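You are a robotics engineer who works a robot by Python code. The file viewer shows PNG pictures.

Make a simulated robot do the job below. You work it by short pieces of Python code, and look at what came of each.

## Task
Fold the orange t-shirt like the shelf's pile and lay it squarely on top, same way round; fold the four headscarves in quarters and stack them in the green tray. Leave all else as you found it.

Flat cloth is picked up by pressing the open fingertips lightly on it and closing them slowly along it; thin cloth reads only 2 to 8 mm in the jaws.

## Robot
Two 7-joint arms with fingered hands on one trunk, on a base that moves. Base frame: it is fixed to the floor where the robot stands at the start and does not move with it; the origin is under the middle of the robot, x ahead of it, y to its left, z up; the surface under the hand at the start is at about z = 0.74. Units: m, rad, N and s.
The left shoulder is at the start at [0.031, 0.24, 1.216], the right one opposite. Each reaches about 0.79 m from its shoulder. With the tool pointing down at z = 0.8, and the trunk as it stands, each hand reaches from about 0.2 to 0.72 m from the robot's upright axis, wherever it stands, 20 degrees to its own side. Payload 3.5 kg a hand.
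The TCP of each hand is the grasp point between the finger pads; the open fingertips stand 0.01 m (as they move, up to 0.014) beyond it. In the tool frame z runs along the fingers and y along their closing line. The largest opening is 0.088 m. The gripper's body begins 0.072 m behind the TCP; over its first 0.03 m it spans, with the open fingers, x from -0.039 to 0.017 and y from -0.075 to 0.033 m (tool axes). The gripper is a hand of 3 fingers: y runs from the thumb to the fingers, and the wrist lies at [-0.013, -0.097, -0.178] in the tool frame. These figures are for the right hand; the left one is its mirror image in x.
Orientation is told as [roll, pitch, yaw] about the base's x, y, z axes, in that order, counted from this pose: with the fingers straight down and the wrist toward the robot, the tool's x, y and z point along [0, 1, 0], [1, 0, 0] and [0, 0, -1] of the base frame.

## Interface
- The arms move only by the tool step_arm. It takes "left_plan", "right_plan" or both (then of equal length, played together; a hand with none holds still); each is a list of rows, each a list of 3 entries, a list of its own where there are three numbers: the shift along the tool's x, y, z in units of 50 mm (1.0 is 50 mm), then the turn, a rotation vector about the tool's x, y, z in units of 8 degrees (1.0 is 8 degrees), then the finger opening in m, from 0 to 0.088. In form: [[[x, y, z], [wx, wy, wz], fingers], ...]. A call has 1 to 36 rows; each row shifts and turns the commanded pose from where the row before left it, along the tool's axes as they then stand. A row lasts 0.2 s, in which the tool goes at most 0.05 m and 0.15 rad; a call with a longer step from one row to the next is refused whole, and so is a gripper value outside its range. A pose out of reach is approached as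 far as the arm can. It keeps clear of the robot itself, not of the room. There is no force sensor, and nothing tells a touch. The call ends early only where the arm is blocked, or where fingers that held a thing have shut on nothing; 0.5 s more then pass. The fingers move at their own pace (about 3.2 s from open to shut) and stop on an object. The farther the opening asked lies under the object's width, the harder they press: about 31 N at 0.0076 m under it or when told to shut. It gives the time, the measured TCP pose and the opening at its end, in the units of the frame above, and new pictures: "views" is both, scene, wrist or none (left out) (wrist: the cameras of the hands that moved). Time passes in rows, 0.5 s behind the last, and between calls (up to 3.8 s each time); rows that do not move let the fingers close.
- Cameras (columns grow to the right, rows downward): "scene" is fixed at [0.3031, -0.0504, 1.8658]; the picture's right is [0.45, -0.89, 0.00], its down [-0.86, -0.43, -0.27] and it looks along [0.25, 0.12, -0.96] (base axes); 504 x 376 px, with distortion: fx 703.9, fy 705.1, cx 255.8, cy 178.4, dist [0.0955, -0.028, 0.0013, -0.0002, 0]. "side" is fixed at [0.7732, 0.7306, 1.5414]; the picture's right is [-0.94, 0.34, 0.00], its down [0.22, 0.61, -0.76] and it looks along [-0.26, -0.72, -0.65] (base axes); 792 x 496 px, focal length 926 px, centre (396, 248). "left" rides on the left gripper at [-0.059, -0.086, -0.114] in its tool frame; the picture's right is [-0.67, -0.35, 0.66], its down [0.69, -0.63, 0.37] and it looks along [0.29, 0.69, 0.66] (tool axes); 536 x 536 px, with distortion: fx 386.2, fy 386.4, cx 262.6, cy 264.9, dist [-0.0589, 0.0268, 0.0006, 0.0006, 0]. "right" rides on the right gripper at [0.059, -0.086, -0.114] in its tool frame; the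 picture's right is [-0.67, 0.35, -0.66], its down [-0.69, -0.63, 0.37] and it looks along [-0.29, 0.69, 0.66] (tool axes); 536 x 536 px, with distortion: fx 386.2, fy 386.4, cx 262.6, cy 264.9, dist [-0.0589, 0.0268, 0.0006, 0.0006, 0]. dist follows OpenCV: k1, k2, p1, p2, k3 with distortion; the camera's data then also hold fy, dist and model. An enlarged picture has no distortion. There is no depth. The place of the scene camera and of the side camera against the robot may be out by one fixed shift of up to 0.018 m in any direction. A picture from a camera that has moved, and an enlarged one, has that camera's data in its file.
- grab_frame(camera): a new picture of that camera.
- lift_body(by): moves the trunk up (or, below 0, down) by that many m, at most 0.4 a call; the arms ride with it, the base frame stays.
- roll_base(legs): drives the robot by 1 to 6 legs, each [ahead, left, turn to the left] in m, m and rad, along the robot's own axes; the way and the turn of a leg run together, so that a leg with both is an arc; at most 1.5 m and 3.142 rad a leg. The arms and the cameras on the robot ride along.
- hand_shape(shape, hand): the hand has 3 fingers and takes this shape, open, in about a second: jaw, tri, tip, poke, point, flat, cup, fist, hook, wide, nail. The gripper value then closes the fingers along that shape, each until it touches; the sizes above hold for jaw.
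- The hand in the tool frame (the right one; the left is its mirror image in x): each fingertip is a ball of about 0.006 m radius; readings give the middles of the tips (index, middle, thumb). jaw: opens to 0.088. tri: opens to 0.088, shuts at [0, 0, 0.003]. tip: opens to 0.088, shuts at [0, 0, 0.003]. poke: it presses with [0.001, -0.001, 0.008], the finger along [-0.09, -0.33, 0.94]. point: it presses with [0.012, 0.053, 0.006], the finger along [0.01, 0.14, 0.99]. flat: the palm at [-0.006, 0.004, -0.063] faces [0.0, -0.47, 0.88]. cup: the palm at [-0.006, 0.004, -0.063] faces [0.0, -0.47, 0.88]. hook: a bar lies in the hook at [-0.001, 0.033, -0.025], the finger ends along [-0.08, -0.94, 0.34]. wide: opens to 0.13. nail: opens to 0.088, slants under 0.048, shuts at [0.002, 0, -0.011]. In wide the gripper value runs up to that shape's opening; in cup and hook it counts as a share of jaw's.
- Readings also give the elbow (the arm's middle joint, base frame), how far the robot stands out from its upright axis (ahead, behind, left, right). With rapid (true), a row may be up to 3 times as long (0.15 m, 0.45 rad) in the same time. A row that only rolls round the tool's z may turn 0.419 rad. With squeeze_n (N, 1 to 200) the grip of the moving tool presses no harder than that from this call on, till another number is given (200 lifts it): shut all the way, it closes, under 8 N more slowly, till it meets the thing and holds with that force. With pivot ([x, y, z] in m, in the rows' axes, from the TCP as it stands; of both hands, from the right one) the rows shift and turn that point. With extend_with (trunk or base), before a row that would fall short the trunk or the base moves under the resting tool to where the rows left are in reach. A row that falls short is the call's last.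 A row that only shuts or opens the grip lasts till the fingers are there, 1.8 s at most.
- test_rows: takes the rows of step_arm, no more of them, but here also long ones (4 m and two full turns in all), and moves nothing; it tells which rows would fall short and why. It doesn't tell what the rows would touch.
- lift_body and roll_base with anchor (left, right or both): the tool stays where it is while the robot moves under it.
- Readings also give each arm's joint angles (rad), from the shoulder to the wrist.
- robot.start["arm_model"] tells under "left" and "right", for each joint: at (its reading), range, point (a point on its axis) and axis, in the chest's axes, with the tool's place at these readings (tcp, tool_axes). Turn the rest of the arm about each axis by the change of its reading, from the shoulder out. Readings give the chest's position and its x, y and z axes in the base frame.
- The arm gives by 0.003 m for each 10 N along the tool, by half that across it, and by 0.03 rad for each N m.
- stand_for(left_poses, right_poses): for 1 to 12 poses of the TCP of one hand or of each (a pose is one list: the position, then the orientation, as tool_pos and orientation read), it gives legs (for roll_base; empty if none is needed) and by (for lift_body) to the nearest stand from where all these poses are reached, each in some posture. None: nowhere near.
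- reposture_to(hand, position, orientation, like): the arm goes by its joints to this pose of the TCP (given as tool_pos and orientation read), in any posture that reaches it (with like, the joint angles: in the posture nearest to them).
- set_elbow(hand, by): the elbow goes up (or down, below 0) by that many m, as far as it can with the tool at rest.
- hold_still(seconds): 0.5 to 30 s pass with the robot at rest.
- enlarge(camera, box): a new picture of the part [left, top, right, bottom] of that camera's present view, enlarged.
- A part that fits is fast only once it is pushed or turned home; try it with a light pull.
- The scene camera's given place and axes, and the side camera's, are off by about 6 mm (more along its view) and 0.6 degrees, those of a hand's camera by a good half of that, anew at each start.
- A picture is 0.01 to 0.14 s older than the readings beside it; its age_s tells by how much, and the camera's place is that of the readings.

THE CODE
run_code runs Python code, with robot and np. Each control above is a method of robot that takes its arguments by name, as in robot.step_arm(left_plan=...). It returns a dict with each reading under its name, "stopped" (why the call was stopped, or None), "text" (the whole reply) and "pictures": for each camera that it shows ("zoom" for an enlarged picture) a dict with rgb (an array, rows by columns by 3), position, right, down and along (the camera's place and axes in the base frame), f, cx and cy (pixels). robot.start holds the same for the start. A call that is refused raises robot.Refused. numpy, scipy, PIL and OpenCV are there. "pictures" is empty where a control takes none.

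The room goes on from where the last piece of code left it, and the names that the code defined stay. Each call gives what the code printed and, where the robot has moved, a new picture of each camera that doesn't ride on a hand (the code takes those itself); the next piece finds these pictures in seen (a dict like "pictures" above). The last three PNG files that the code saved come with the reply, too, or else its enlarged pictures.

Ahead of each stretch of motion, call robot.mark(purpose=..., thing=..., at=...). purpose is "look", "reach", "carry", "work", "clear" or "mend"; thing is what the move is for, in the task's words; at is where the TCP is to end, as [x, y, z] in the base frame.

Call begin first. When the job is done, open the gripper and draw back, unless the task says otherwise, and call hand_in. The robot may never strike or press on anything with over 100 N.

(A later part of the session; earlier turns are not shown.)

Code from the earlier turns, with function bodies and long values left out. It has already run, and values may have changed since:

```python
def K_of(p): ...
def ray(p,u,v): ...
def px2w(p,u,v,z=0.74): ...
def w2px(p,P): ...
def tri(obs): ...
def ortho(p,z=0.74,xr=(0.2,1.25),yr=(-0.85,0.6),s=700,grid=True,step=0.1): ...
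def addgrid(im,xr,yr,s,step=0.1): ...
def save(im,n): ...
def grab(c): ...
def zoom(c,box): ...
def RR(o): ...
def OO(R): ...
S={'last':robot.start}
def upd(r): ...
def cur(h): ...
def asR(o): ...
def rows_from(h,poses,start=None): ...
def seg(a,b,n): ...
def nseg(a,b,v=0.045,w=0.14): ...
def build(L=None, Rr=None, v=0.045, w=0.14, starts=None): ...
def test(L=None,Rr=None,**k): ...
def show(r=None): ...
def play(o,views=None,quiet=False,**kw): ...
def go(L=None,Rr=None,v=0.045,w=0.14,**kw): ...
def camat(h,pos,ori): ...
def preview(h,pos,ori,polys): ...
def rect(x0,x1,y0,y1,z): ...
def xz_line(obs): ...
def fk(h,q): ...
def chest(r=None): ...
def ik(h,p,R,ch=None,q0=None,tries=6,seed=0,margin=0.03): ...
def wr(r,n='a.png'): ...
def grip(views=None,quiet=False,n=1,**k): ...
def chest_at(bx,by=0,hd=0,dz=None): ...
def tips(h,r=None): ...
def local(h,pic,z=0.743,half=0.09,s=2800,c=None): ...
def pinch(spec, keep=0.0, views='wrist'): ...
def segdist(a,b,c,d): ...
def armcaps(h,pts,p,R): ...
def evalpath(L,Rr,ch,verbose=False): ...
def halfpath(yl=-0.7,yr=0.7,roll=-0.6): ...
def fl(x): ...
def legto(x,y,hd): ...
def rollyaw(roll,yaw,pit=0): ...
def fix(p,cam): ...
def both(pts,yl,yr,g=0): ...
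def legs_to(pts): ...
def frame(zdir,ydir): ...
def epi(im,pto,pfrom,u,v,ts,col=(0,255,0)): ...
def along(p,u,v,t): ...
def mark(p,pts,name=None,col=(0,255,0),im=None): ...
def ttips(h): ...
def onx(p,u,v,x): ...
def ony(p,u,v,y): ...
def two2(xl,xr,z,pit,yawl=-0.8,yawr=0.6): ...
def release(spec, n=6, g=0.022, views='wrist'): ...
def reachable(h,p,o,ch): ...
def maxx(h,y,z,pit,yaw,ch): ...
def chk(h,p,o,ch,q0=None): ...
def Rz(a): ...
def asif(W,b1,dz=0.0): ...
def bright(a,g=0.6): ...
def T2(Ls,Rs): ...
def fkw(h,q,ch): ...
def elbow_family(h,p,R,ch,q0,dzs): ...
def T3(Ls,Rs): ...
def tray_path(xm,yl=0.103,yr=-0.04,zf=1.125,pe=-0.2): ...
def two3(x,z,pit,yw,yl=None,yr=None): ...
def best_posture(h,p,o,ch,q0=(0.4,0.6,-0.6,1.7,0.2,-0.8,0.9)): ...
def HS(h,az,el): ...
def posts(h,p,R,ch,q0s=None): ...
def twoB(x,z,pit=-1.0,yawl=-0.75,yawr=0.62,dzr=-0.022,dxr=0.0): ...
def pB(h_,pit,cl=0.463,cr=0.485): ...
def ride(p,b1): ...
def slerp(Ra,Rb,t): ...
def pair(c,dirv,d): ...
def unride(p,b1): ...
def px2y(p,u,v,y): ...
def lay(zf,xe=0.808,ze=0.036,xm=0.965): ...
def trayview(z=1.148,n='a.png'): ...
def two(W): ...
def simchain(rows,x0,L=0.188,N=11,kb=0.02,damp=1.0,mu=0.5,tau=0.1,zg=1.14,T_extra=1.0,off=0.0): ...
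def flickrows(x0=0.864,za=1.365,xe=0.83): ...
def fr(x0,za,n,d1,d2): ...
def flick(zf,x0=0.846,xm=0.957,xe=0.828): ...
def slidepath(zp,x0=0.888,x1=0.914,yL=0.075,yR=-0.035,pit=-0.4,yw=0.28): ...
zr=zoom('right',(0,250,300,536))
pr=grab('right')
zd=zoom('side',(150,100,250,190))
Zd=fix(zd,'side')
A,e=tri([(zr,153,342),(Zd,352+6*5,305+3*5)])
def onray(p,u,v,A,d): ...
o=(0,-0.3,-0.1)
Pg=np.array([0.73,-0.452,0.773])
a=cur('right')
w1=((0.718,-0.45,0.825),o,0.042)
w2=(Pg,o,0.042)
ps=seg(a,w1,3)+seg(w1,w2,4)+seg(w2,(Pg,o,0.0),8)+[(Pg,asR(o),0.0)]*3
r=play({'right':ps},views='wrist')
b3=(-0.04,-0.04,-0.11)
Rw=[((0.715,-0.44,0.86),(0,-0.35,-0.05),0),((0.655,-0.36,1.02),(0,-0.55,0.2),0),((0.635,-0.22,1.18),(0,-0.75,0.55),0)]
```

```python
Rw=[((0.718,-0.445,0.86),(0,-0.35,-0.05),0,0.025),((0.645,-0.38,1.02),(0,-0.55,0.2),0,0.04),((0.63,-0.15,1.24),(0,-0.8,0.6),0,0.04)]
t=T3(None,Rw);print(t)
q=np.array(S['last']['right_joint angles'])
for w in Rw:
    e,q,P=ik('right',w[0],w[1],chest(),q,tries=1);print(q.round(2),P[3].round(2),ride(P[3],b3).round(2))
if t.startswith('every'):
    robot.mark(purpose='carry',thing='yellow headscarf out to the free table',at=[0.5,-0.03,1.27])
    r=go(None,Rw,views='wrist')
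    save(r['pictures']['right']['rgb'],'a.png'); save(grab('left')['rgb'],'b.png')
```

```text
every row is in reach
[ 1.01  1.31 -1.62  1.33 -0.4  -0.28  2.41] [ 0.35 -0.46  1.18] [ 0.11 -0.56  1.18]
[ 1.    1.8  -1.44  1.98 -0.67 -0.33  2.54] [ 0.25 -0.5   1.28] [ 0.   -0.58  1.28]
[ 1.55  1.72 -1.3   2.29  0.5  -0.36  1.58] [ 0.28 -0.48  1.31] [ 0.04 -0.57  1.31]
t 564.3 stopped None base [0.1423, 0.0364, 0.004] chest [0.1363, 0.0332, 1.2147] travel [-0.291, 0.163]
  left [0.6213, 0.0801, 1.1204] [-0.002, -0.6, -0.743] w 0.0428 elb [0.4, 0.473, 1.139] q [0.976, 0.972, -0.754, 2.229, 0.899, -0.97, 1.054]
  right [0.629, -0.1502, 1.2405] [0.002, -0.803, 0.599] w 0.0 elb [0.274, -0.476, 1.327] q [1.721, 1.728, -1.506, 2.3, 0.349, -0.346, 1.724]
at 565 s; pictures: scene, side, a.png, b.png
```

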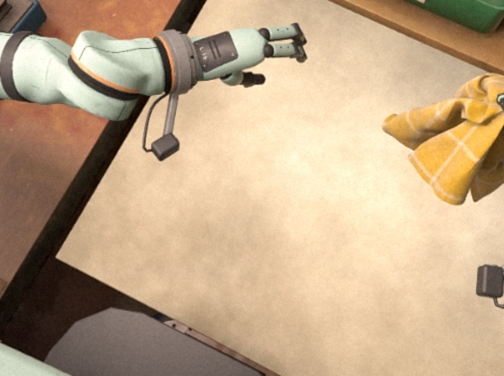

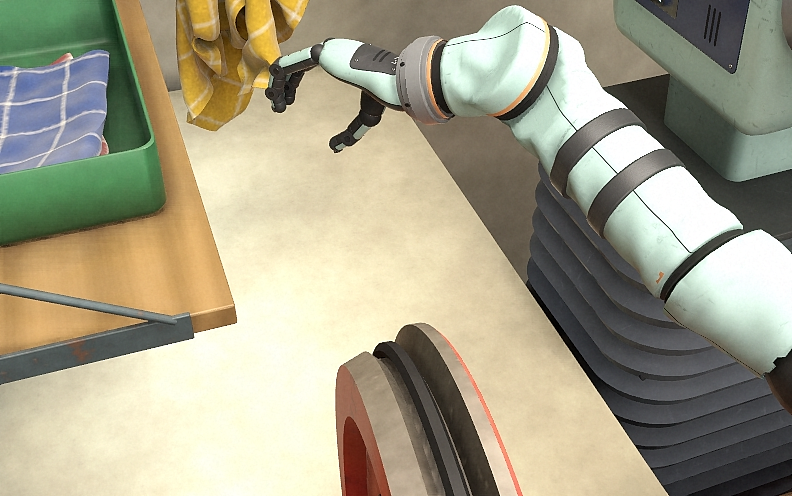

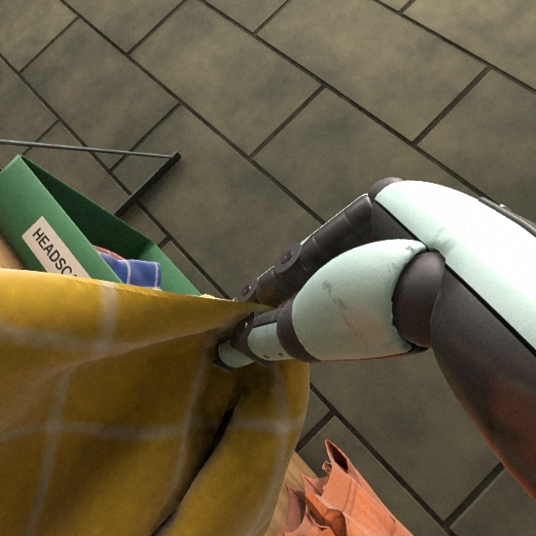

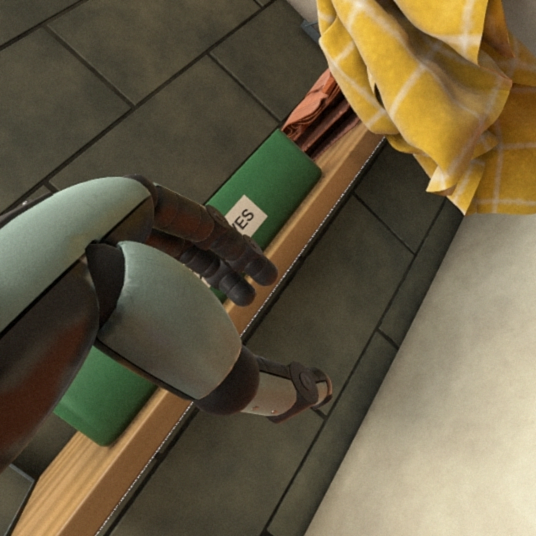

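```python
r=upd(robot.roll_base(legs=[legto(-0.035,-0.037,-0.11)])); show(r)
Lw=[((0.43,0.10,1.10),(0,-0.8,-1.05),0.044),((0.42,0.20,1.06),HS('left',-1.25,0.1),0.044)]
Rw=[((0.46,-0.17,1.26),(0,-0.8,0.65),0),((0.50,-0.04,1.27),(0,-0.8,0.8),0)]
t=T3(Lw,Rw);print(t);print(evalpath(Lw,Rw,chest(),True))
```

```text
t 569.3 stopped None base [-0.0371, -0.0417, -0.107] chest [-0.0432, -0.0414, 1.2147] travel [-0.29, 0.164]
  left [0.4442, -0.0485, 1.1206] [0.004, -0.6, -0.866] w 0.0428 elb [0.269, 0.368, 1.14] q [0.976, 0.977, -0.757, 2.225, 0.904, -0.956, 1.038]
  right [0.4267, -0.2787, 1.2409] [0.003, -0.805, 0.487] w 0.0 elb [0.039, -0.563, 1.327] q [1.717, 1.726, -1.504, 2.299, 0.346, -0.342, 1.728]
every row is in reach
(np.float64(0.0), np.float64(0.0), np.float64(0.265)) [0.15 0.47 1.25] [ 0.14 -0.52  1.34] [ 0.84  1.62 -1.03  2.17  0.73  0.28  0.59] [ 1.83  1.38 -1.5   2.15  0.47 -0.4   1.68]
(np.float64(0.0), np.float64(0.0), np.float64(0.279)) [0.11 0.48 1.21] [ 0.23 -0.43  1.35] [ 0.35  1.62 -1.01  2.12  1.31  0.9   1.11] [ 1.9   0.96 -1.5   1.84  0.5  -0.37  1.66]
[(np.float64(0.0), np.float64(0.0), np.float64(0.265)), (np.float64(0.0), np.float64(0.0), np.float64(0.279))]
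at 570 s; pictures: scene, side
```

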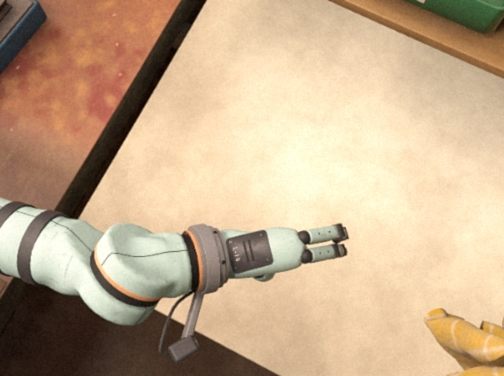

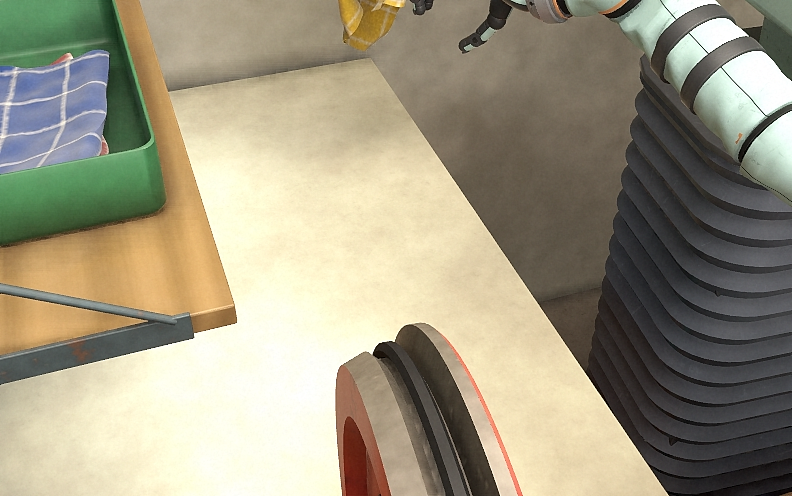

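```python
Lw=[((0.45,0.08,1.10),(0,-0.75,-1.05),0.044),((0.46,0.17,1.05),HS('left',-1.3,0.0),0.044)]
Rw=[((0.465,-0.18,1.26),(0,-0.8,0.65),0),((0.50,-0.05,1.27),(0,-0.8,0.8),0)]
t=T3(Lw,Rw);print(t)
if t.startswith('every'):
    robot.mark(purpose='reach',thing='yellow headscarf (a hanging corner)',at=[0.48,0.02,1.03])
    r=go(Lw,Rw)
```

```text
every row is in reach
t 576.9 stopped None base [-0.0369, -0.0417, -0.107] chest [-0.0411, -0.0394, 1.2148] travel [-0.29, 0.164]
  left [0.4611, 0.1693, 1.0494] [-1.574, 0.002, 0.271] w 0.043 elb [0.16, 0.4669, 1.224] q [0.874, 1.564, -1.478, 2.044, 1.429, 0.827, 1.066]
  right [0.5002, -0.0502, 1.269] [-0.007, -0.801, 0.803] w 0.0 elb [0.219, -0.443, 1.348] q [1.897, 0.998, -1.501, 1.864, 0.492, -0.361, 1.653]
at 577 s; pictures: scene, side
```

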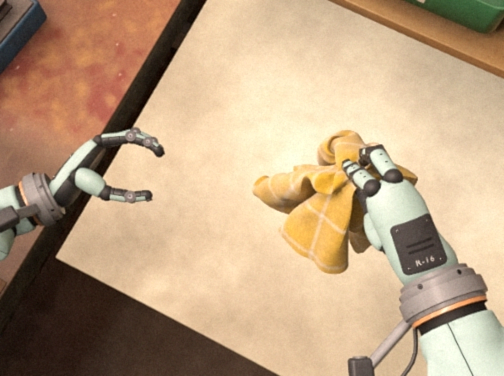

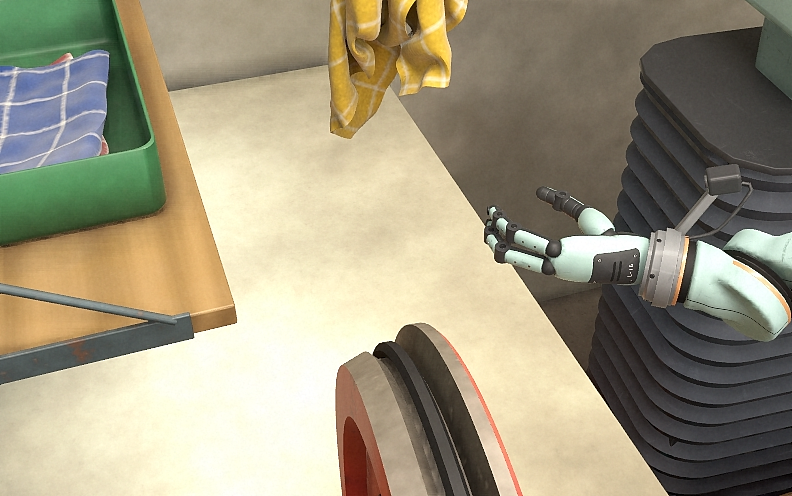

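```python
zs=zoom('scene',(220,90,504,330)); zd=zoom('side',(340,0,640,240)); pr=grab('right'); pl=grab('left')
save(zs['rgb'],'a.png'); save(zd['rgb'],'b.png'); save(np.hstack([bright(pl['rgb'],0.8),bright(pr['rgb'],0.8)]),'c.png')
Zs=fix(zs,'scene');Zd=fix(zd,'side')
```

```text
at 579 s; pictures: a.png, b.png, c.png
```

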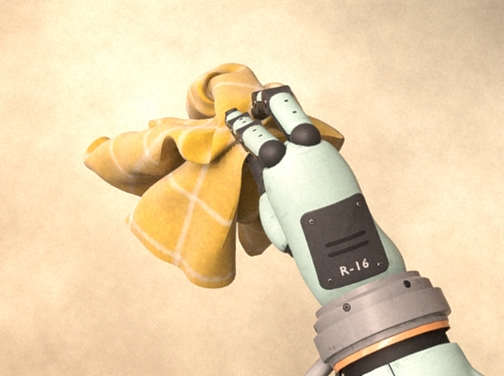

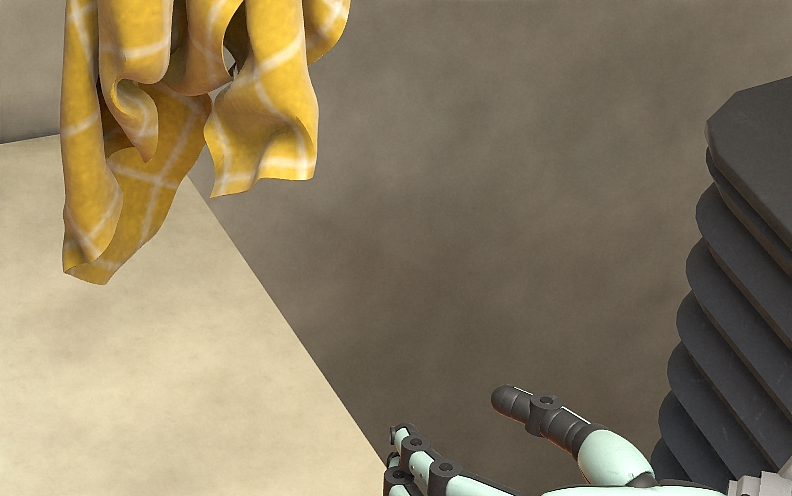

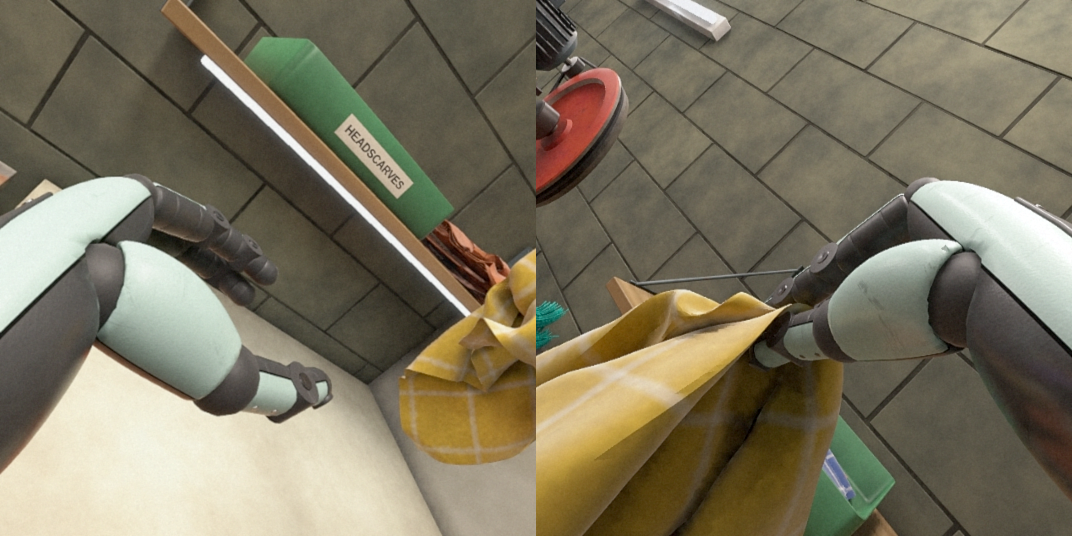

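```python
zs=zoom('scene',(245,120,385,280)); zd=zoom('side',(320,0,480,150)); zl=zoom('left',(330,250,536,500))
save(bright(zs['rgb'],1.0),'a.png'); save(bright(zd['rgb'],0.8),'b.png'); save(bright(zl['rgb'],0.7),'c.png')
Zs=fix(zs,'scene');Zd=fix(zd,'side')
sd=fix(grab('side'),'side'); sc=fix(grab('scene'),'scene')
for nm,uv in (('A',(332,131)),('A2',(350,138)),('C',(401,95)),('C2',(450,87)),('B',(370,77))):
    pts=[along(sd,uv[0]+6,uv[1]+3,t) for t in (0.80,0.85,0.9,0.95,1.0)]
    print(nm,[tuple(p.round(3)) for p in pts]); print('   scene',w2px(Zs,pts).round(0).tolist(),'left',w2px(zl,pts).round(0).tolist())
```

```text
A [(np.float64(0.602), np.float64(0.079), np.float64(1.103)), (np.float64(0.59), np.float64(0.039), np.float64(1.076)), (np.float64(0.579), np.float64(-0.002), np.float64(1.048)), (np.float64(0.568), np.float64(-0.042), np.float64(1.021)), (np.float64(0.557), np.float64(-0.082), np.float64(0.994))]
   scene [[138.0, -78.0], [198.0, -5.0], [256.0, 65.0], [312.0, 132.0], [365.0, 196.0]] left [[173.0, -60.0], [193.0, 62.0], [211.0, 172.0], [227.0, 271.0], [242.0, 361.0]]
A2 [(np.float64(0.588), np.float64(0.087), np.float64(1.098)), (np.float64(0.576), np.float64(0.047), np.float64(1.07)), (np.float64(0.564), np.float64(0.007), np.float64(1.042)), (np.float64(0.552), np.float64(-0.033), np.float64(1.015)), (np.float64(0.54), np.float64(-0.073), np.float64(0.987))]
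   scene [[112.0, -58.0], [171.0, 16.0], [228.0, 86.0], [282.0, 153.0], [334.0, 218.0]] left [[164.0, -45.0], [185.0, 83.0], [204.0, 198.0], [221.0, 302.0], [236.0, 397.0]]
C [(np.float64(0.54), np.float64(0.082), np.float64(1.128)), (np.float64(0.525), np.float64(0.042), np.float64(1.102)), (np.float64(0.51), np.float64(0.002), np.float64(1.076)), (np.float64(0.495), np.float64(-0.038), np.float64(1.051)), (np.float64(0.48), np.float64(-0.078), np.float64(1.025))]
   scene [[74.0, 5.0], [135.0, 85.0], [193.0, 162.0], [249.0, 236.0], [303.0, 307.0]] left [[315.0, -41.0], [341.0, 113.0], [365.0, 252.0], [386.0, 378.0], [406.0, 492.0]]
C2 [(np.float64(0.5), np.float64(0.095), np.float64(1.135)), (np.float64(0.483), np.float64(0.055), np.float64(1.109)), (np.float64(0.465), np.float64(0.016), np.float64(1.084)), (np.float64(0.448), np.float64(-0.023), np.float64(1.058)), (np.float64(0.43), np.float64(-0.063), np.float64(1.033))]
   scene [[11.0, 61.0], [70.0, 145.0], [128.0, 226.0], [183.0, 304.0], [236.0, 379.0]] left [[402.0, -17.0], [435.0, 170.0], [465.0, 339.0], [491.0, 493.0], [516.0, 634.0]]
B [(np.float64(0.562), np.float64(0.066), np.float64(1.141)), (np.float64(0.549), np.float64(0.025), np.float64(1.116)), (np.float64(0.535), np.float64(-0.016), np.float64(1.091)), (np.float64(0.521), np.float64(-0.057), np.float64(1.066)), (np.float64(0.508), np.float64(-0.098), np.float64(1.041))]
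   scene [[126.0, -30.0], [189.0, 49.0], [251.0, 126.0], [310.0, 200.0], [366.0, 271.0]] left [[335.0, -72.0], [359.0, 69.0], [381.0, 195.0], [401.0, 309.0], [419.0, 413.0]]
at 579 s; pictures: a.png, b.png, c.png
```

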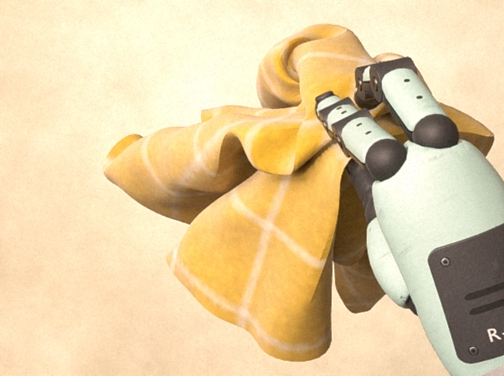

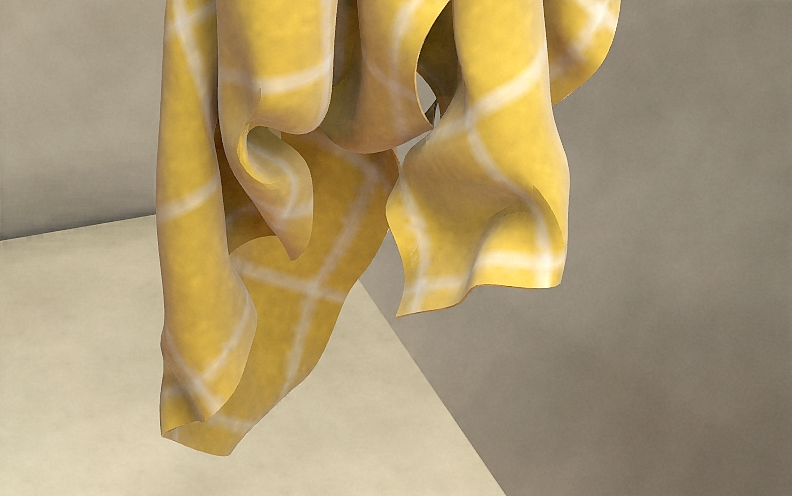

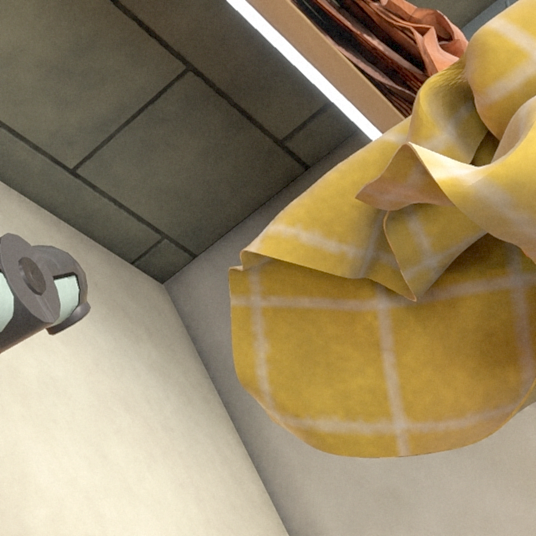

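```python
ox,oy=6*3.3,3*3.3
print(w2px(sd,tips('left')).round(0)); zt=zoom('side',(470,170,570,270)); save(zt['rgb'],'b.png'); print(w2px(fix(zt,'side'),tips('left')).round(0))
for nm,a,bs in (('C',(398,316),[(357,197),(410,143),(415,300)]),('crest',(478,285),[(410,143),(357,197)]),('C2',(560,287),[(410,143),(450,205),(536,250)]),('edge',(388,203),[(450,205),(410,143),(385,212)]),('B',(295,260),[(415,300),(357,197)]),('A',(162,437),[(242,252),(230,268)]),('A2',(230,456),[(230,268),(320,450)])):
    for b in bs:
        P,e=tri([(Zd,a[0]+ox,a[1]+oy),(zl,*b)]);print(nm,b,P.round(3),e.round(4),w2px(Zs,P).round(0)+[19,0])
zl2=zoom('left',(440,290,536,390)); save(bright(zl2['rgb'],0.8),'a.png')
```

```text
[[500. 215.]
 [500. 229.]
 [550. 197.]]
[[297. 223.]
 [295. 294.]
 [543. 135.]]
C (357, 197) [0.516 0.018 1.087] [0.0005 0.0005] [[189. 131.]]
C (410, 143) [0.518 0.03  1.103] [0.0089 0.0089] [[170. 109.]]
C (415, 300) [ 0.502 -0.015  1.072] [0.0063 0.0063] [[235. 194.]]
crest (410, 143) [0.502 0.044 1.109] [0.0012 0.0012] [[130. 120.]]
crest (357, 197) [0.5   0.034 1.094] [0.0067 0.0067] [[146. 141.]]
C2 (410, 143) [0.487 0.062 1.112] [0.0022 0.0022] [[ 81. 130.]]
C2 (450, 205) [0.479 0.047 1.105] [0.001 0.001] [[102. 162.]]
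C2 (536, 250) [0.47  0.035 1.105] [0.0092 0.0092] [[116. 189.]]
edge (450, 205) [ 0.511 -0.007  1.106] [0.0013 0.0013] [[234. 153.]]
edge (410, 143) [0.52  0.013 1.115] [0.0052 0.0052] [[204. 113.]]
edge (385, 212) [ 0.514 -0.004  1.098] [0.0107 0.0107] [[231. 148.]]
B (415, 300) [ 0.522 -0.054  1.07 ] [0.0034 0.0034] [[324. 195.]]
B (357, 197) [ 0.537 -0.014  1.087] [0.0031 0.0031] [[268. 124.]]
A (242, 252) [ 0.571 -0.038  1.028] [0.0044 0.0044] [[328. 120.]]
A (230, 268) [ 0.57  -0.043  1.021] [0.0014 0.0014] [[335. 129.]]
A2 (230, 268) [ 0.555 -0.021  1.026] [0.0028 0.0028] [[286. 133.]]
A2 (320, 450) [ 0.527 -0.101  0.984] [0.0152 0.0152] [[391. 263.]]
at 579 s; pictures: b.png, a.png
```

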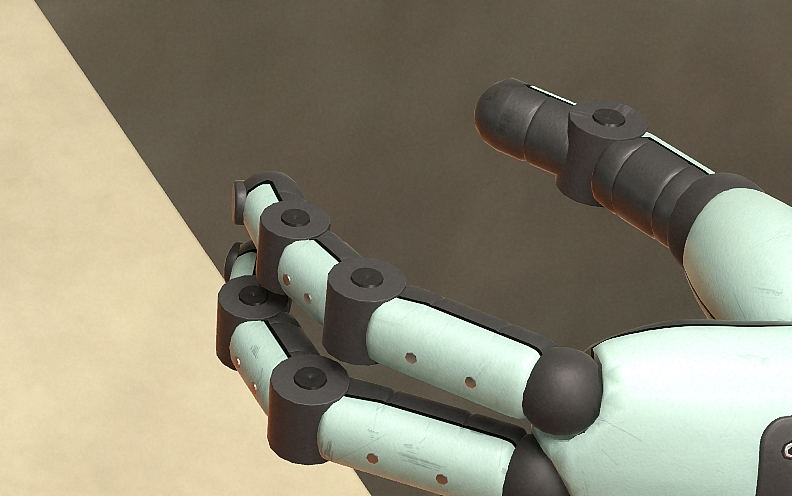

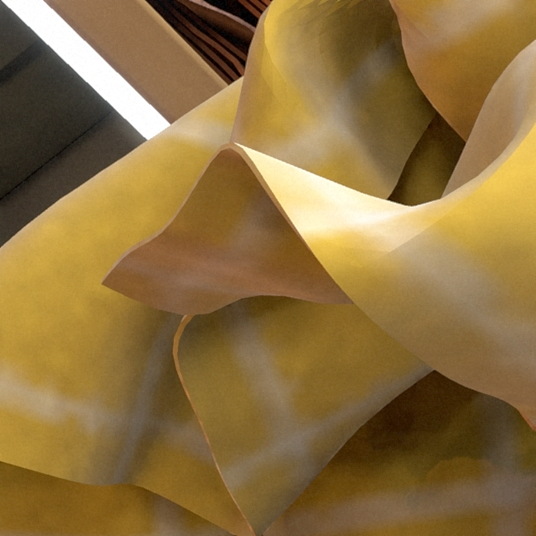

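```python
Cc=np.array([0.516,0.018,1.087]);n_=np.array([0.93,0.13,0.33]);Rc=frame((-0.09,-0.83,0.55),n_);Pg=Cc+0.021*np.array([-0.41,-0.06,0.91])
Lw=[((0.50,0.115,1.045),slerp(cur('left')[1],Rc,0.6),0.038),(Pg-0.045*Rc[:,2],Rc,0.038)]
t=T3(Lw+[(Pg,Rc,0.038)],None);print(t,Pg)
if t.startswith('every'):
    robot.mark(purpose='reach',thing='yellow headscarf (a hanging corner)',at=[float(x) for x in Pg])
    r=go(Lw,None,v=0.03,views='wrist')
    pl=r['pictures']['left']; im=np.array(mark(pl,[Cc,Pg,(0.502,0.044,1.109),(0.511,-0.007,1.106)])); save(bright(im,0.8),'a.png')
    zd=zoom('side',(350,20,510,170)); save(bright(np.array(mark(fix(zd,'side'),np.vstack([tips('left'),Cc]))),0.8),'b.png')
```

```text
every row is in reach [0.5074 0.0167 1.1061]
t 581.3 stopped None base [-0.0369, -0.0417, -0.107] chest [-0.0406, -0.0397, 1.215] travel [-0.29, 0.164]
  left [0.5105, 0.0542, 1.0814] [-2.196, -0.349, 0.126] w 0.0374 elb [0.261, 0.351, 1.094] q [0.908, 0.883, -1.356, 1.391, 0.794, 1.449, 1.246]
  right [0.5, -0.0502, 1.2691] [-0.007, -0.801, 0.805] w 0.0 elb [0.219, -0.443, 1.348] q [1.897, 1.0, -1.499, 1.868, 0.494, -0.363, 1.655]
at 582 s; pictures: scene, side, a.png, b.png
```

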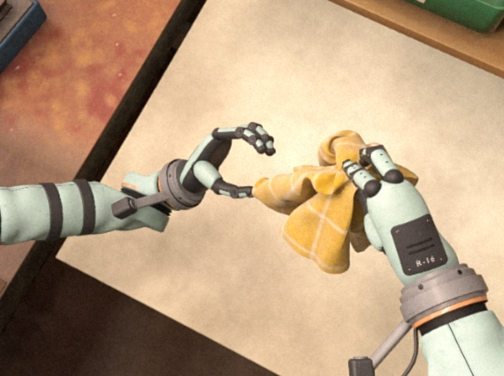

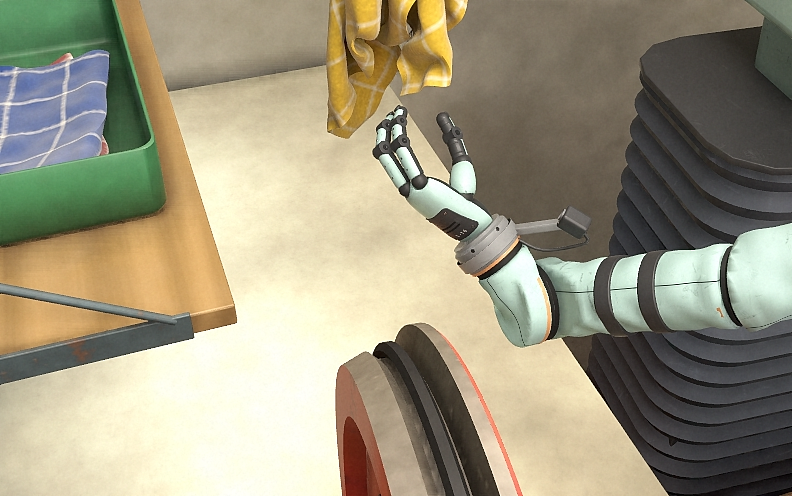

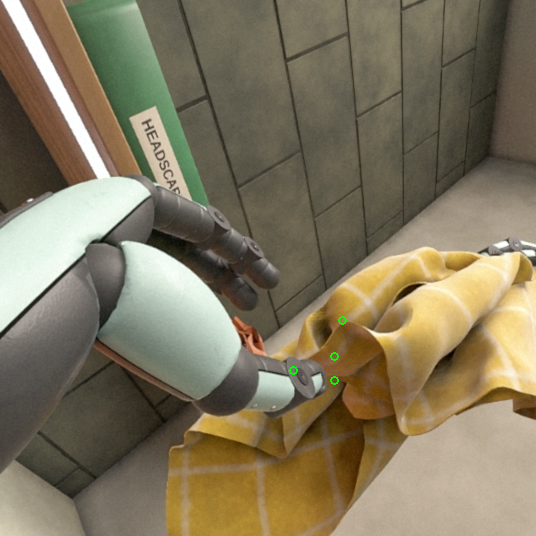

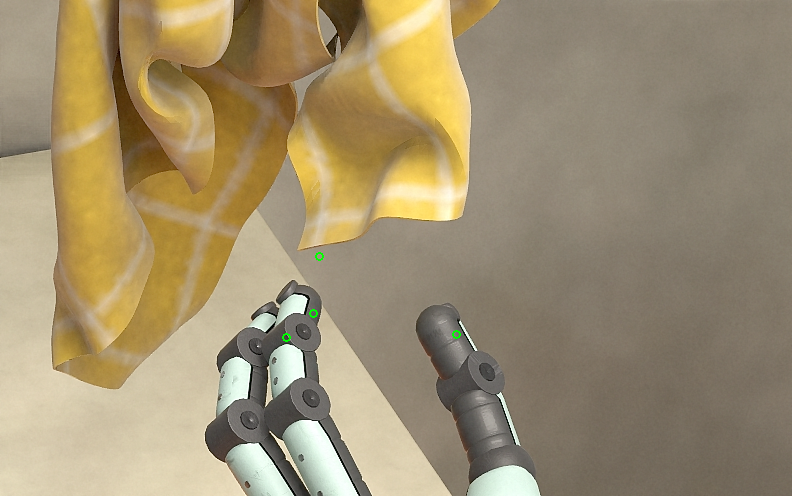

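```python
Pg2=Pg+np.array([0.001,0.0,0.0])
a=cur('left');w=(Pg2,Rc,0.038)
ps=seg(a,w,4)+[(Pg2,Rc,0.038)]+seg(w,(Pg2,Rc,0.0),7)+[(Pg2,Rc,0.0)]*3
r=play({'left':ps},views='wrist'); print(ttips('left'))
zl=zoom('left',(180,240,420,480)); save(bright(zl['rgb'],0.8),'a.png')
zd=zoom('side',(350,20,510,170)); save(bright(zd['rgb'],0.8),'b.png')
```

```text
t 587.8 stopped None base [-0.0369, -0.0417, -0.107] chest [-0.0401, -0.04, 1.2139] travel [-0.29, 0.164]
  left [0.5092, 0.017, 1.1057] [-2.189, -0.342, 0.133] w 0.0 elb [0.271, 0.342, 1.101] q [0.96, 0.867, -1.353, 1.485, 0.918, 1.347, 1.164]
  right [0.5003, -0.0506, 1.2689] [-0.007, -0.801, 0.803] w 0.0 elb [0.219, -0.443, 1.348] q [1.902, 1.0, -1.501, 1.868, 0.497, -0.361, 1.653]
[[-0.0054  0.0008  0.0028]
 [ 0.0092 -0.0021  0.0041]
 [ 0.     -0.0035  0.0016]]
at 588 s; pictures: scene, side, a.png, b.png
```

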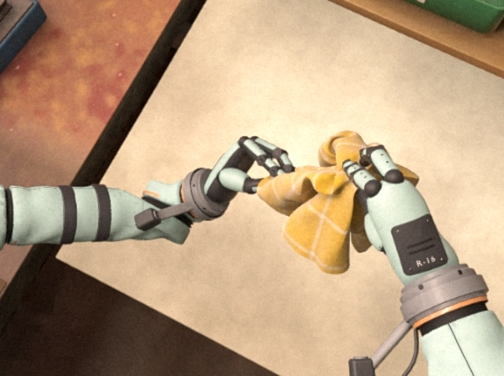

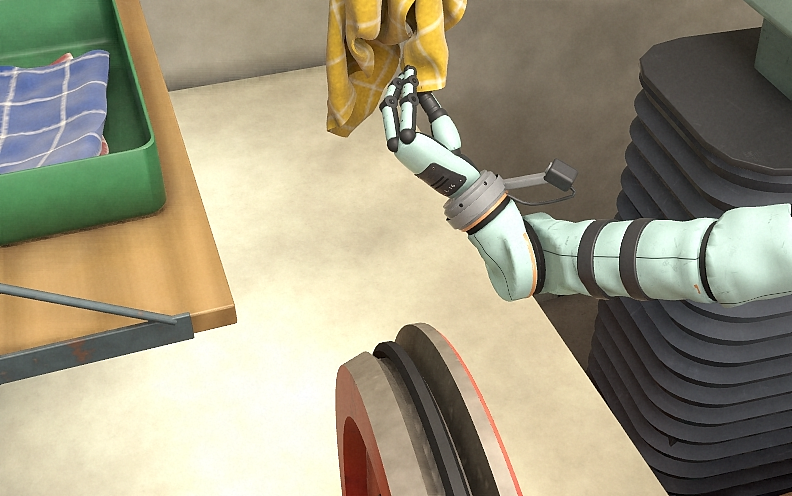

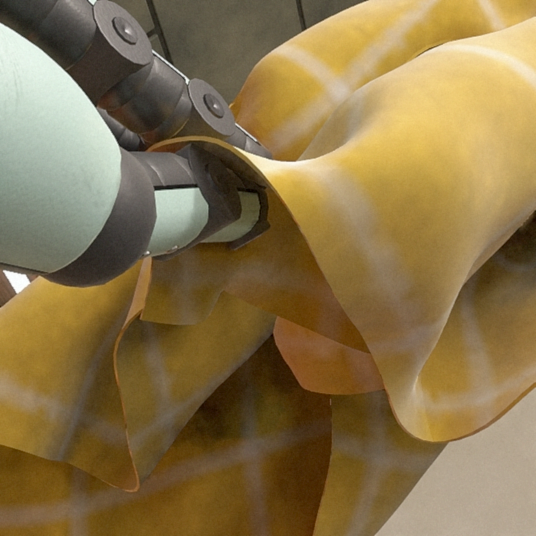

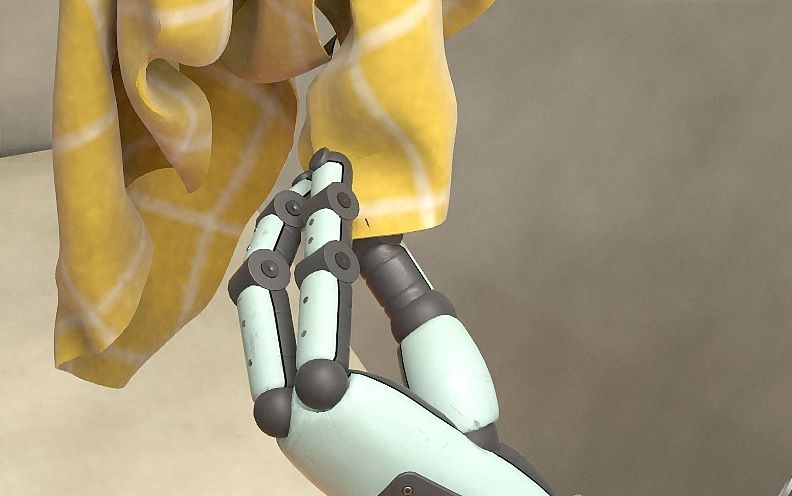

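```python
Rh=asR((0,-1.0,-1.6)); Rl=cur('left')[1]; pr0,Rr0,_=cur('right')
Rr1=HS('right',1.3,0.1)
Lw=[((0.50,0.07,1.17),slerp(Rl,Rh,0.3),0),((0.49,0.095,1.25),slerp(Rl,Rh,0.6),0),((0.47,0.085,1.34),slerp(Rl,Rh,0.85),0),((0.46,0.06,1.39),Rh,0)]
Rw=[(pr0+[0,-0.005,-0.02],Rr0,0.0),(pr0+[-0.005,-0.03,-0.02],Rr0,0.04),((0.46,-0.17,1.21),slerp(Rr0,Rr1,0.4),0.044),((0.43,-0.22,1.10),Rr1,0.044)]
t=T3(Lw,Rw);print(t);print(evalpath(Lw,Rw,chest()))
if t.startswith('every'):
    robot.mark(purpose='work',thing='yellow headscarf (hang it out from a corner)',at=[0.46,0.06,1.39])
    o={'left':seg(cur('left'),Lw[0],4)+seg(Lw[0],Lw[1],7)+seg(Lw[1],Lw[2],5)+seg(Lw[2],Lw[3],7),
       'right':seg(cur('right'),Rw[0],4)+seg(Rw[0],Rw[1],7)+seg(Rw[1],Rw[2],5)+seg(Rw[2],Rw[3],7)}
    r=play(o)
```

```text
every row is in reach
[(np.float64(0.0), np.float64(0.0), np.float64(0.098)), (np.float64(0.0), np.float64(0.0), np.float64(0.126)), (np.float64(0.0), np.float64(0.0), np.float64(0.236)), (np.float64(0.0), np.float64(0.0), np.float64(0.354))]
t 593.6 stopped None base [-0.037, -0.0417, -0.107] chest [-0.0413, -0.0402, 1.2151] travel [-0.29, 0.164]
  left [0.4599, 0.0619, 1.3898] [-0.007, -1.004, -1.597] w 0.0 elb [0.232, 0.398, 1.334] q [1.761, 1.391, -1.325, 1.473, -0.068, 1.171, 1.468]
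  right [0.4291, -0.2193, 1.1] [1.672, 0.004, -0.269] w 0.0428 elb [0.05, -0.525, 1.047] q [0.361, 0.962, -0.487, 2.07, 0.499, -0.08, 2.162]
at 594 s; pictures: scene, side
```

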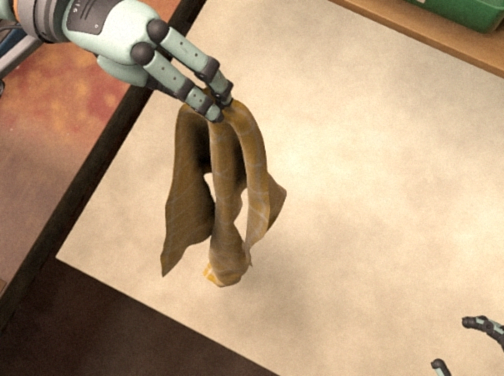

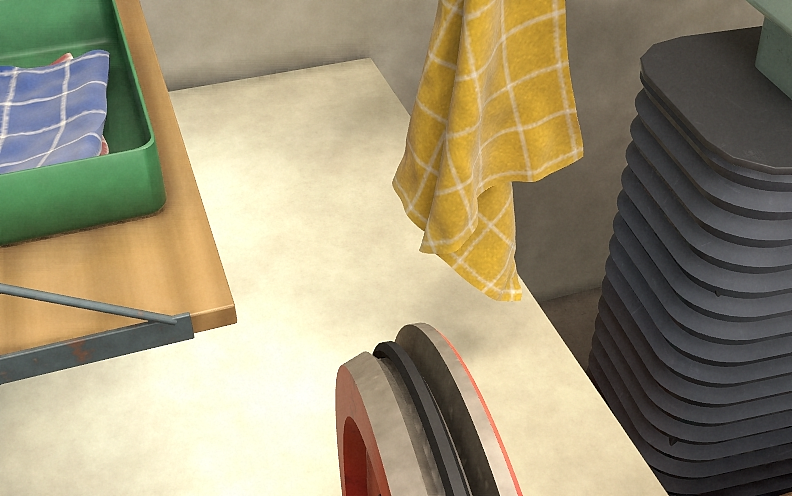

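```python
pr=grab('right'); pl=grab('left'); zd=zoom('side',(340,0,640,400)); zs=zoom('scene',(120,80,420,340))
save(zs['rgb'],'a.png'); save(zd['rgb'],'b.png'); save(np.hstack([bright(pl['rgb'],0.8),bright(pr['rgb'],0.8)]),'c.png')
Zs=fix(zs,'scene');Zd=fix(zd,'side')
```

```text
at 596 s; pictures: a.png, b.png, c.png
```

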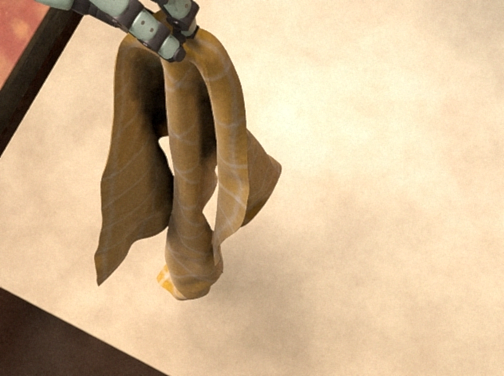

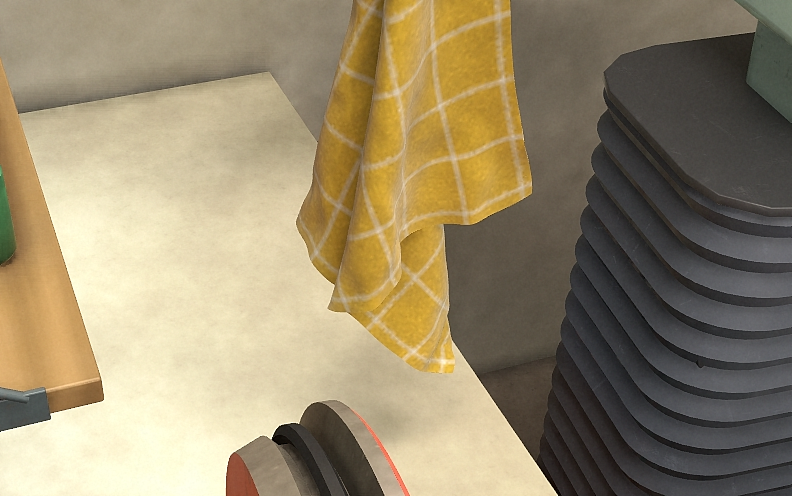

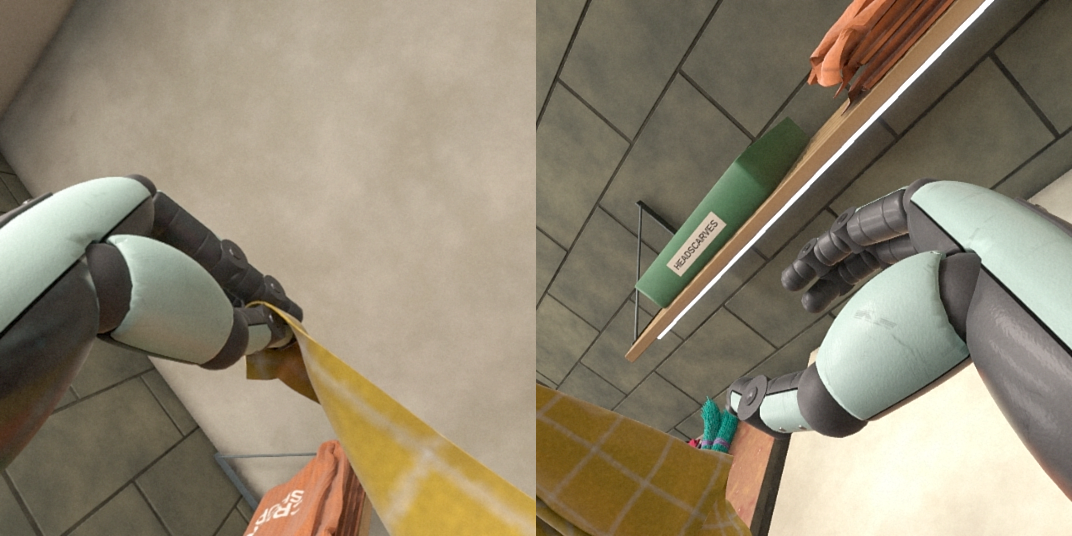

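```python
k=1.24; ox,oy=6*k,3*k; sx=-8*1.45
for nm,a,b in (('near corner',(531,191),(99,284)),('its edge up',(513,90),(100,180)),('hem inward',(470,222),(135,240)),('other',(297,222),(281,168)),('other2',(330,308),(281,168)),('bottom',(453,372),(158,277))):
    P,e=tri([(Zd,a[0]+ox,a[1]+oy),(Zs,b[0]+sx,b[1]-2)]);print(nm,P.round(3),e.round(4))
```

```text
near corner [0.359 0.099 1.035] [0.0026 0.0026]
its edge up [0.41  0.118 1.145] [0.0064 0.0064]
hem inward [0.406 0.094 1.014] [0.0025 0.0025]
other [0.522 0.015 0.988] [0.0005 0.0005]
other2 [0.521 0.031 0.916] [0.0213 0.0213]
bottom [0.402 0.087 0.845] [0.0009 0.0009]
at 596 s; pictures: none, as the robot has not moved
```

```python
T1=np.array([0.485,0.085,1.39]); oL=(0,-1.0,-0.28)
Cp=T1+Rz(1.25)@np.array([-0.101,0.037,-0.355]); Rg=HS('right',1.16,0.3); print(Cp)
Lw=[(T1,oL,0)];Rw=[(Cp-0.085*Rg[:,2],Rg,0.04)]
t=T3(Lw+Lw,Rw+[(Cp+0.02*Rg[:,2],Rg,0.04)]);print(t)
if t.startswith('every'):
    robot.mark(purpose='reach',thing='yellow headscarf (the neighbouring corner)',at=[float(x) for x in Cp])
    r=go(Lw,Rw,w=0.1)
```

```text
[0.418  0.0008 1.035 ]
every row is in reach
t 600.4 stopped None base [-0.0369, -0.0417, -0.107] chest [-0.042, -0.0395, 1.2141] travel [-0.29, 0.164]
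  left [0.4857, 0.0845, 1.3904] [0.004, -1.0, -0.278] w 0.0 elb [0.149, 0.399, 1.4231] q [2.609, 1.501, -2.061, 2.246, 0.74, -1.018, 2.065]
  right [0.3864, -0.074, 1.0096] [1.866, 0.0, -0.407] w 0.0401 elb [-0.023, -0.321, 0.912] q [0.028, 0.173, -0.553, 1.927, -0.045, 0.016, 1.915]
at 601 s; pictures: scene, side
```

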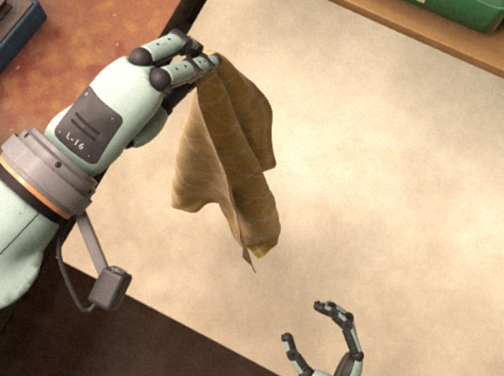

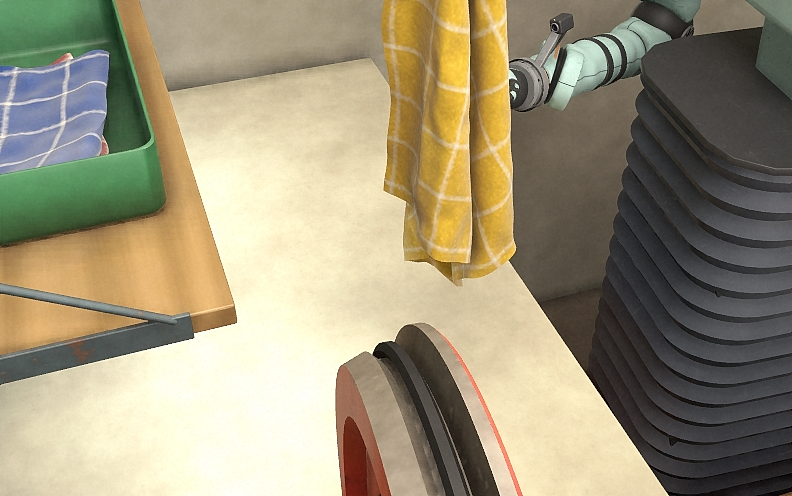

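```python
pr=grab('right'); zd=zoom('side',(340,0,640,330)); zs=zoom('scene',(170,130,420,376))
save(zs['rgb'],'a.png'); save(zd['rgb'],'b.png'); save(bright(pr['rgb'],0.8),'c.png')
Zs=fix(zs,'scene');Zd=fix(zd,'side')
print(w2px(Zs,tips('right')).round(0), w2px(Zd,tips('right')).round(0))
```

```text
[[284. 269.]
 [279. 267.]
 [231. 314.]] [[357. 139.]
 [356. 158.]
 [430. 147.]]
at 602 s; pictures: a.png, b.png, c.png
```

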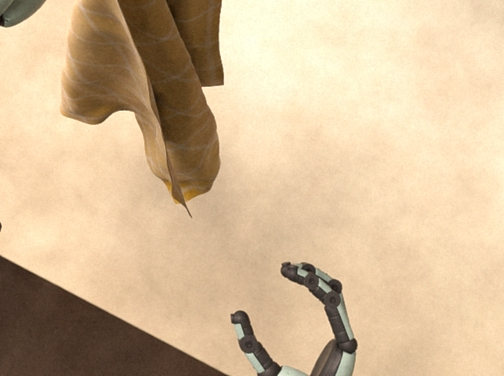

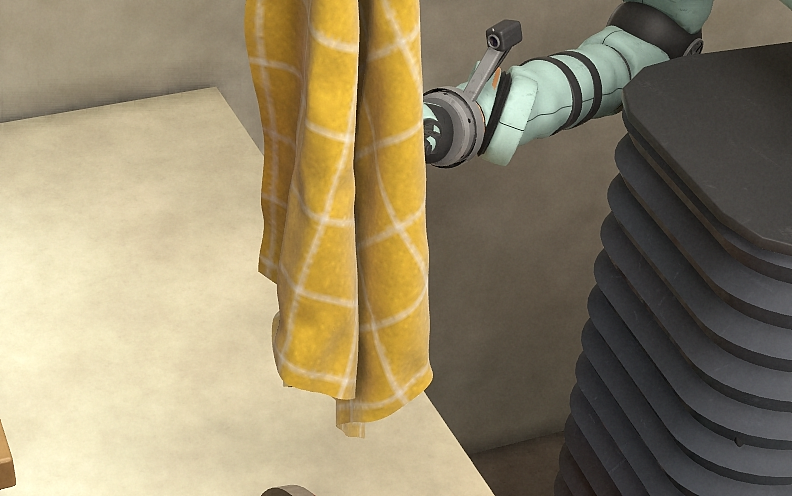

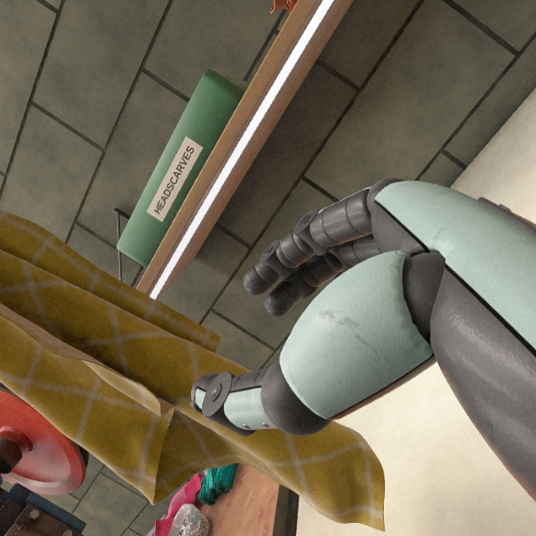

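```python
zr=zoom('right',(40,310,240,510)); zs=zoom('scene',(215,200,345,350)); Zs=fix(zs,'scene')
save(bright(zr['rgb'],0.65),'a.png'); save(np.array(mark(Zs,tips('right'))),'b.png')
print(w2px(Zs,tips('right')).round(0))
```

```text
[[342. 265.]
 [334. 261.]
 [254. 338.]]
at 602 s; pictures: a.png, b.png
```

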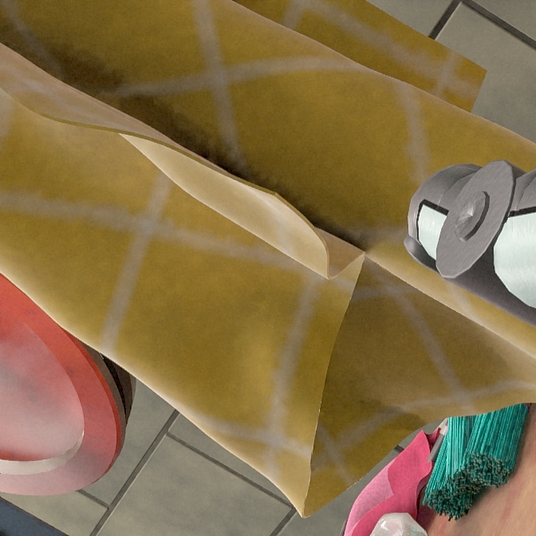

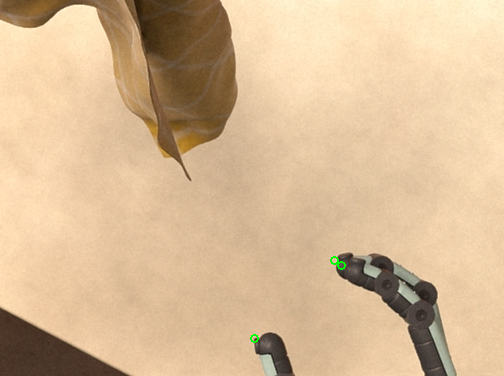

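```python
for nm,a,b in (('tip',(275,192),(190,180)),('tip?',(328,278),(190,180)),('up',(120,132),(165,120)),('up2',(35,118),(148,65)),('hem',(328,278),(157,140))):
    P,e=tri([(zr,*a),(Zs,b[0]-12,b[1]-4)]);print(nm,P.round(3),e.round(4),np.linalg.norm(P-cur('left')[0]).round(3))
```

```text
tip [0.411 0.003 1.036] [0.0003 0.0003] 0.371
tip? [0.41  0.008 1.018] [0.0043 0.0043] 0.388
up [0.425 0.024 1.072] [0.001 0.001] 0.33
up2 [0.437 0.042 1.093] [0.0047 0.0047] 0.305
hem [0.423 0.028 1.016] [0.0004 0.0004] 0.384
at 602 s; pictures: none, as the robot has not moved
```

```python
Rg=HS('right',1.1,0.25); Pg=np.array([0.4225,0.0215,1.0395])
w1=(Pg-0.05*Rg[:,2],Rg,0.036);w2=(Pg,Rg,0.036)
t=T3(None,[w1,w2]);print(t)
if t.startswith('every'):
    robot.mark(purpose='reach',thing='yellow headscarf (the neighbouring corner)',at=[float(x) for x in Pg])
    ps=seg(cur('right'),w1,3)+seg(w1,w2,4)+[w2]+seg(w2,(Pg,Rg,0.0),7)+[(Pg,Rg,0.0)]*3
    r=play({'right':ps},views='wrist'); print(ttips('right'))
    zr=zoom('right',(100,230,380,510)); save(bright(zr['rgb'],0.7),'a.png')
```

```text
every row is in reach
t 608.5 stopped None base [-0.0369, -0.0417, -0.107] chest [-0.0418, -0.0392, 1.2147] travel [-0.29, 0.164]
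  left [0.4856, 0.0849, 1.3903] [0.002, -1.0, -0.278] w 0.0 elb [0.148, 0.399, 1.424] q [2.608, 1.503, -2.063, 2.248, 0.737, -1.019, 2.068]
  right [0.4228, 0.0216, 1.0404] [1.824, 0.0, -0.473] w 0.0 elb [0.099, -0.32, 0.939] q [0.443, 0.19, -0.927, 1.794, 1.84, 0.658, -0.171]
[[ 0.0051  0.0005  0.0032]
 [-0.0092 -0.0044  0.0024]
 [ 0.0008 -0.0041  0.0034]]
at 609 s; pictures: scene, side, a.png
```

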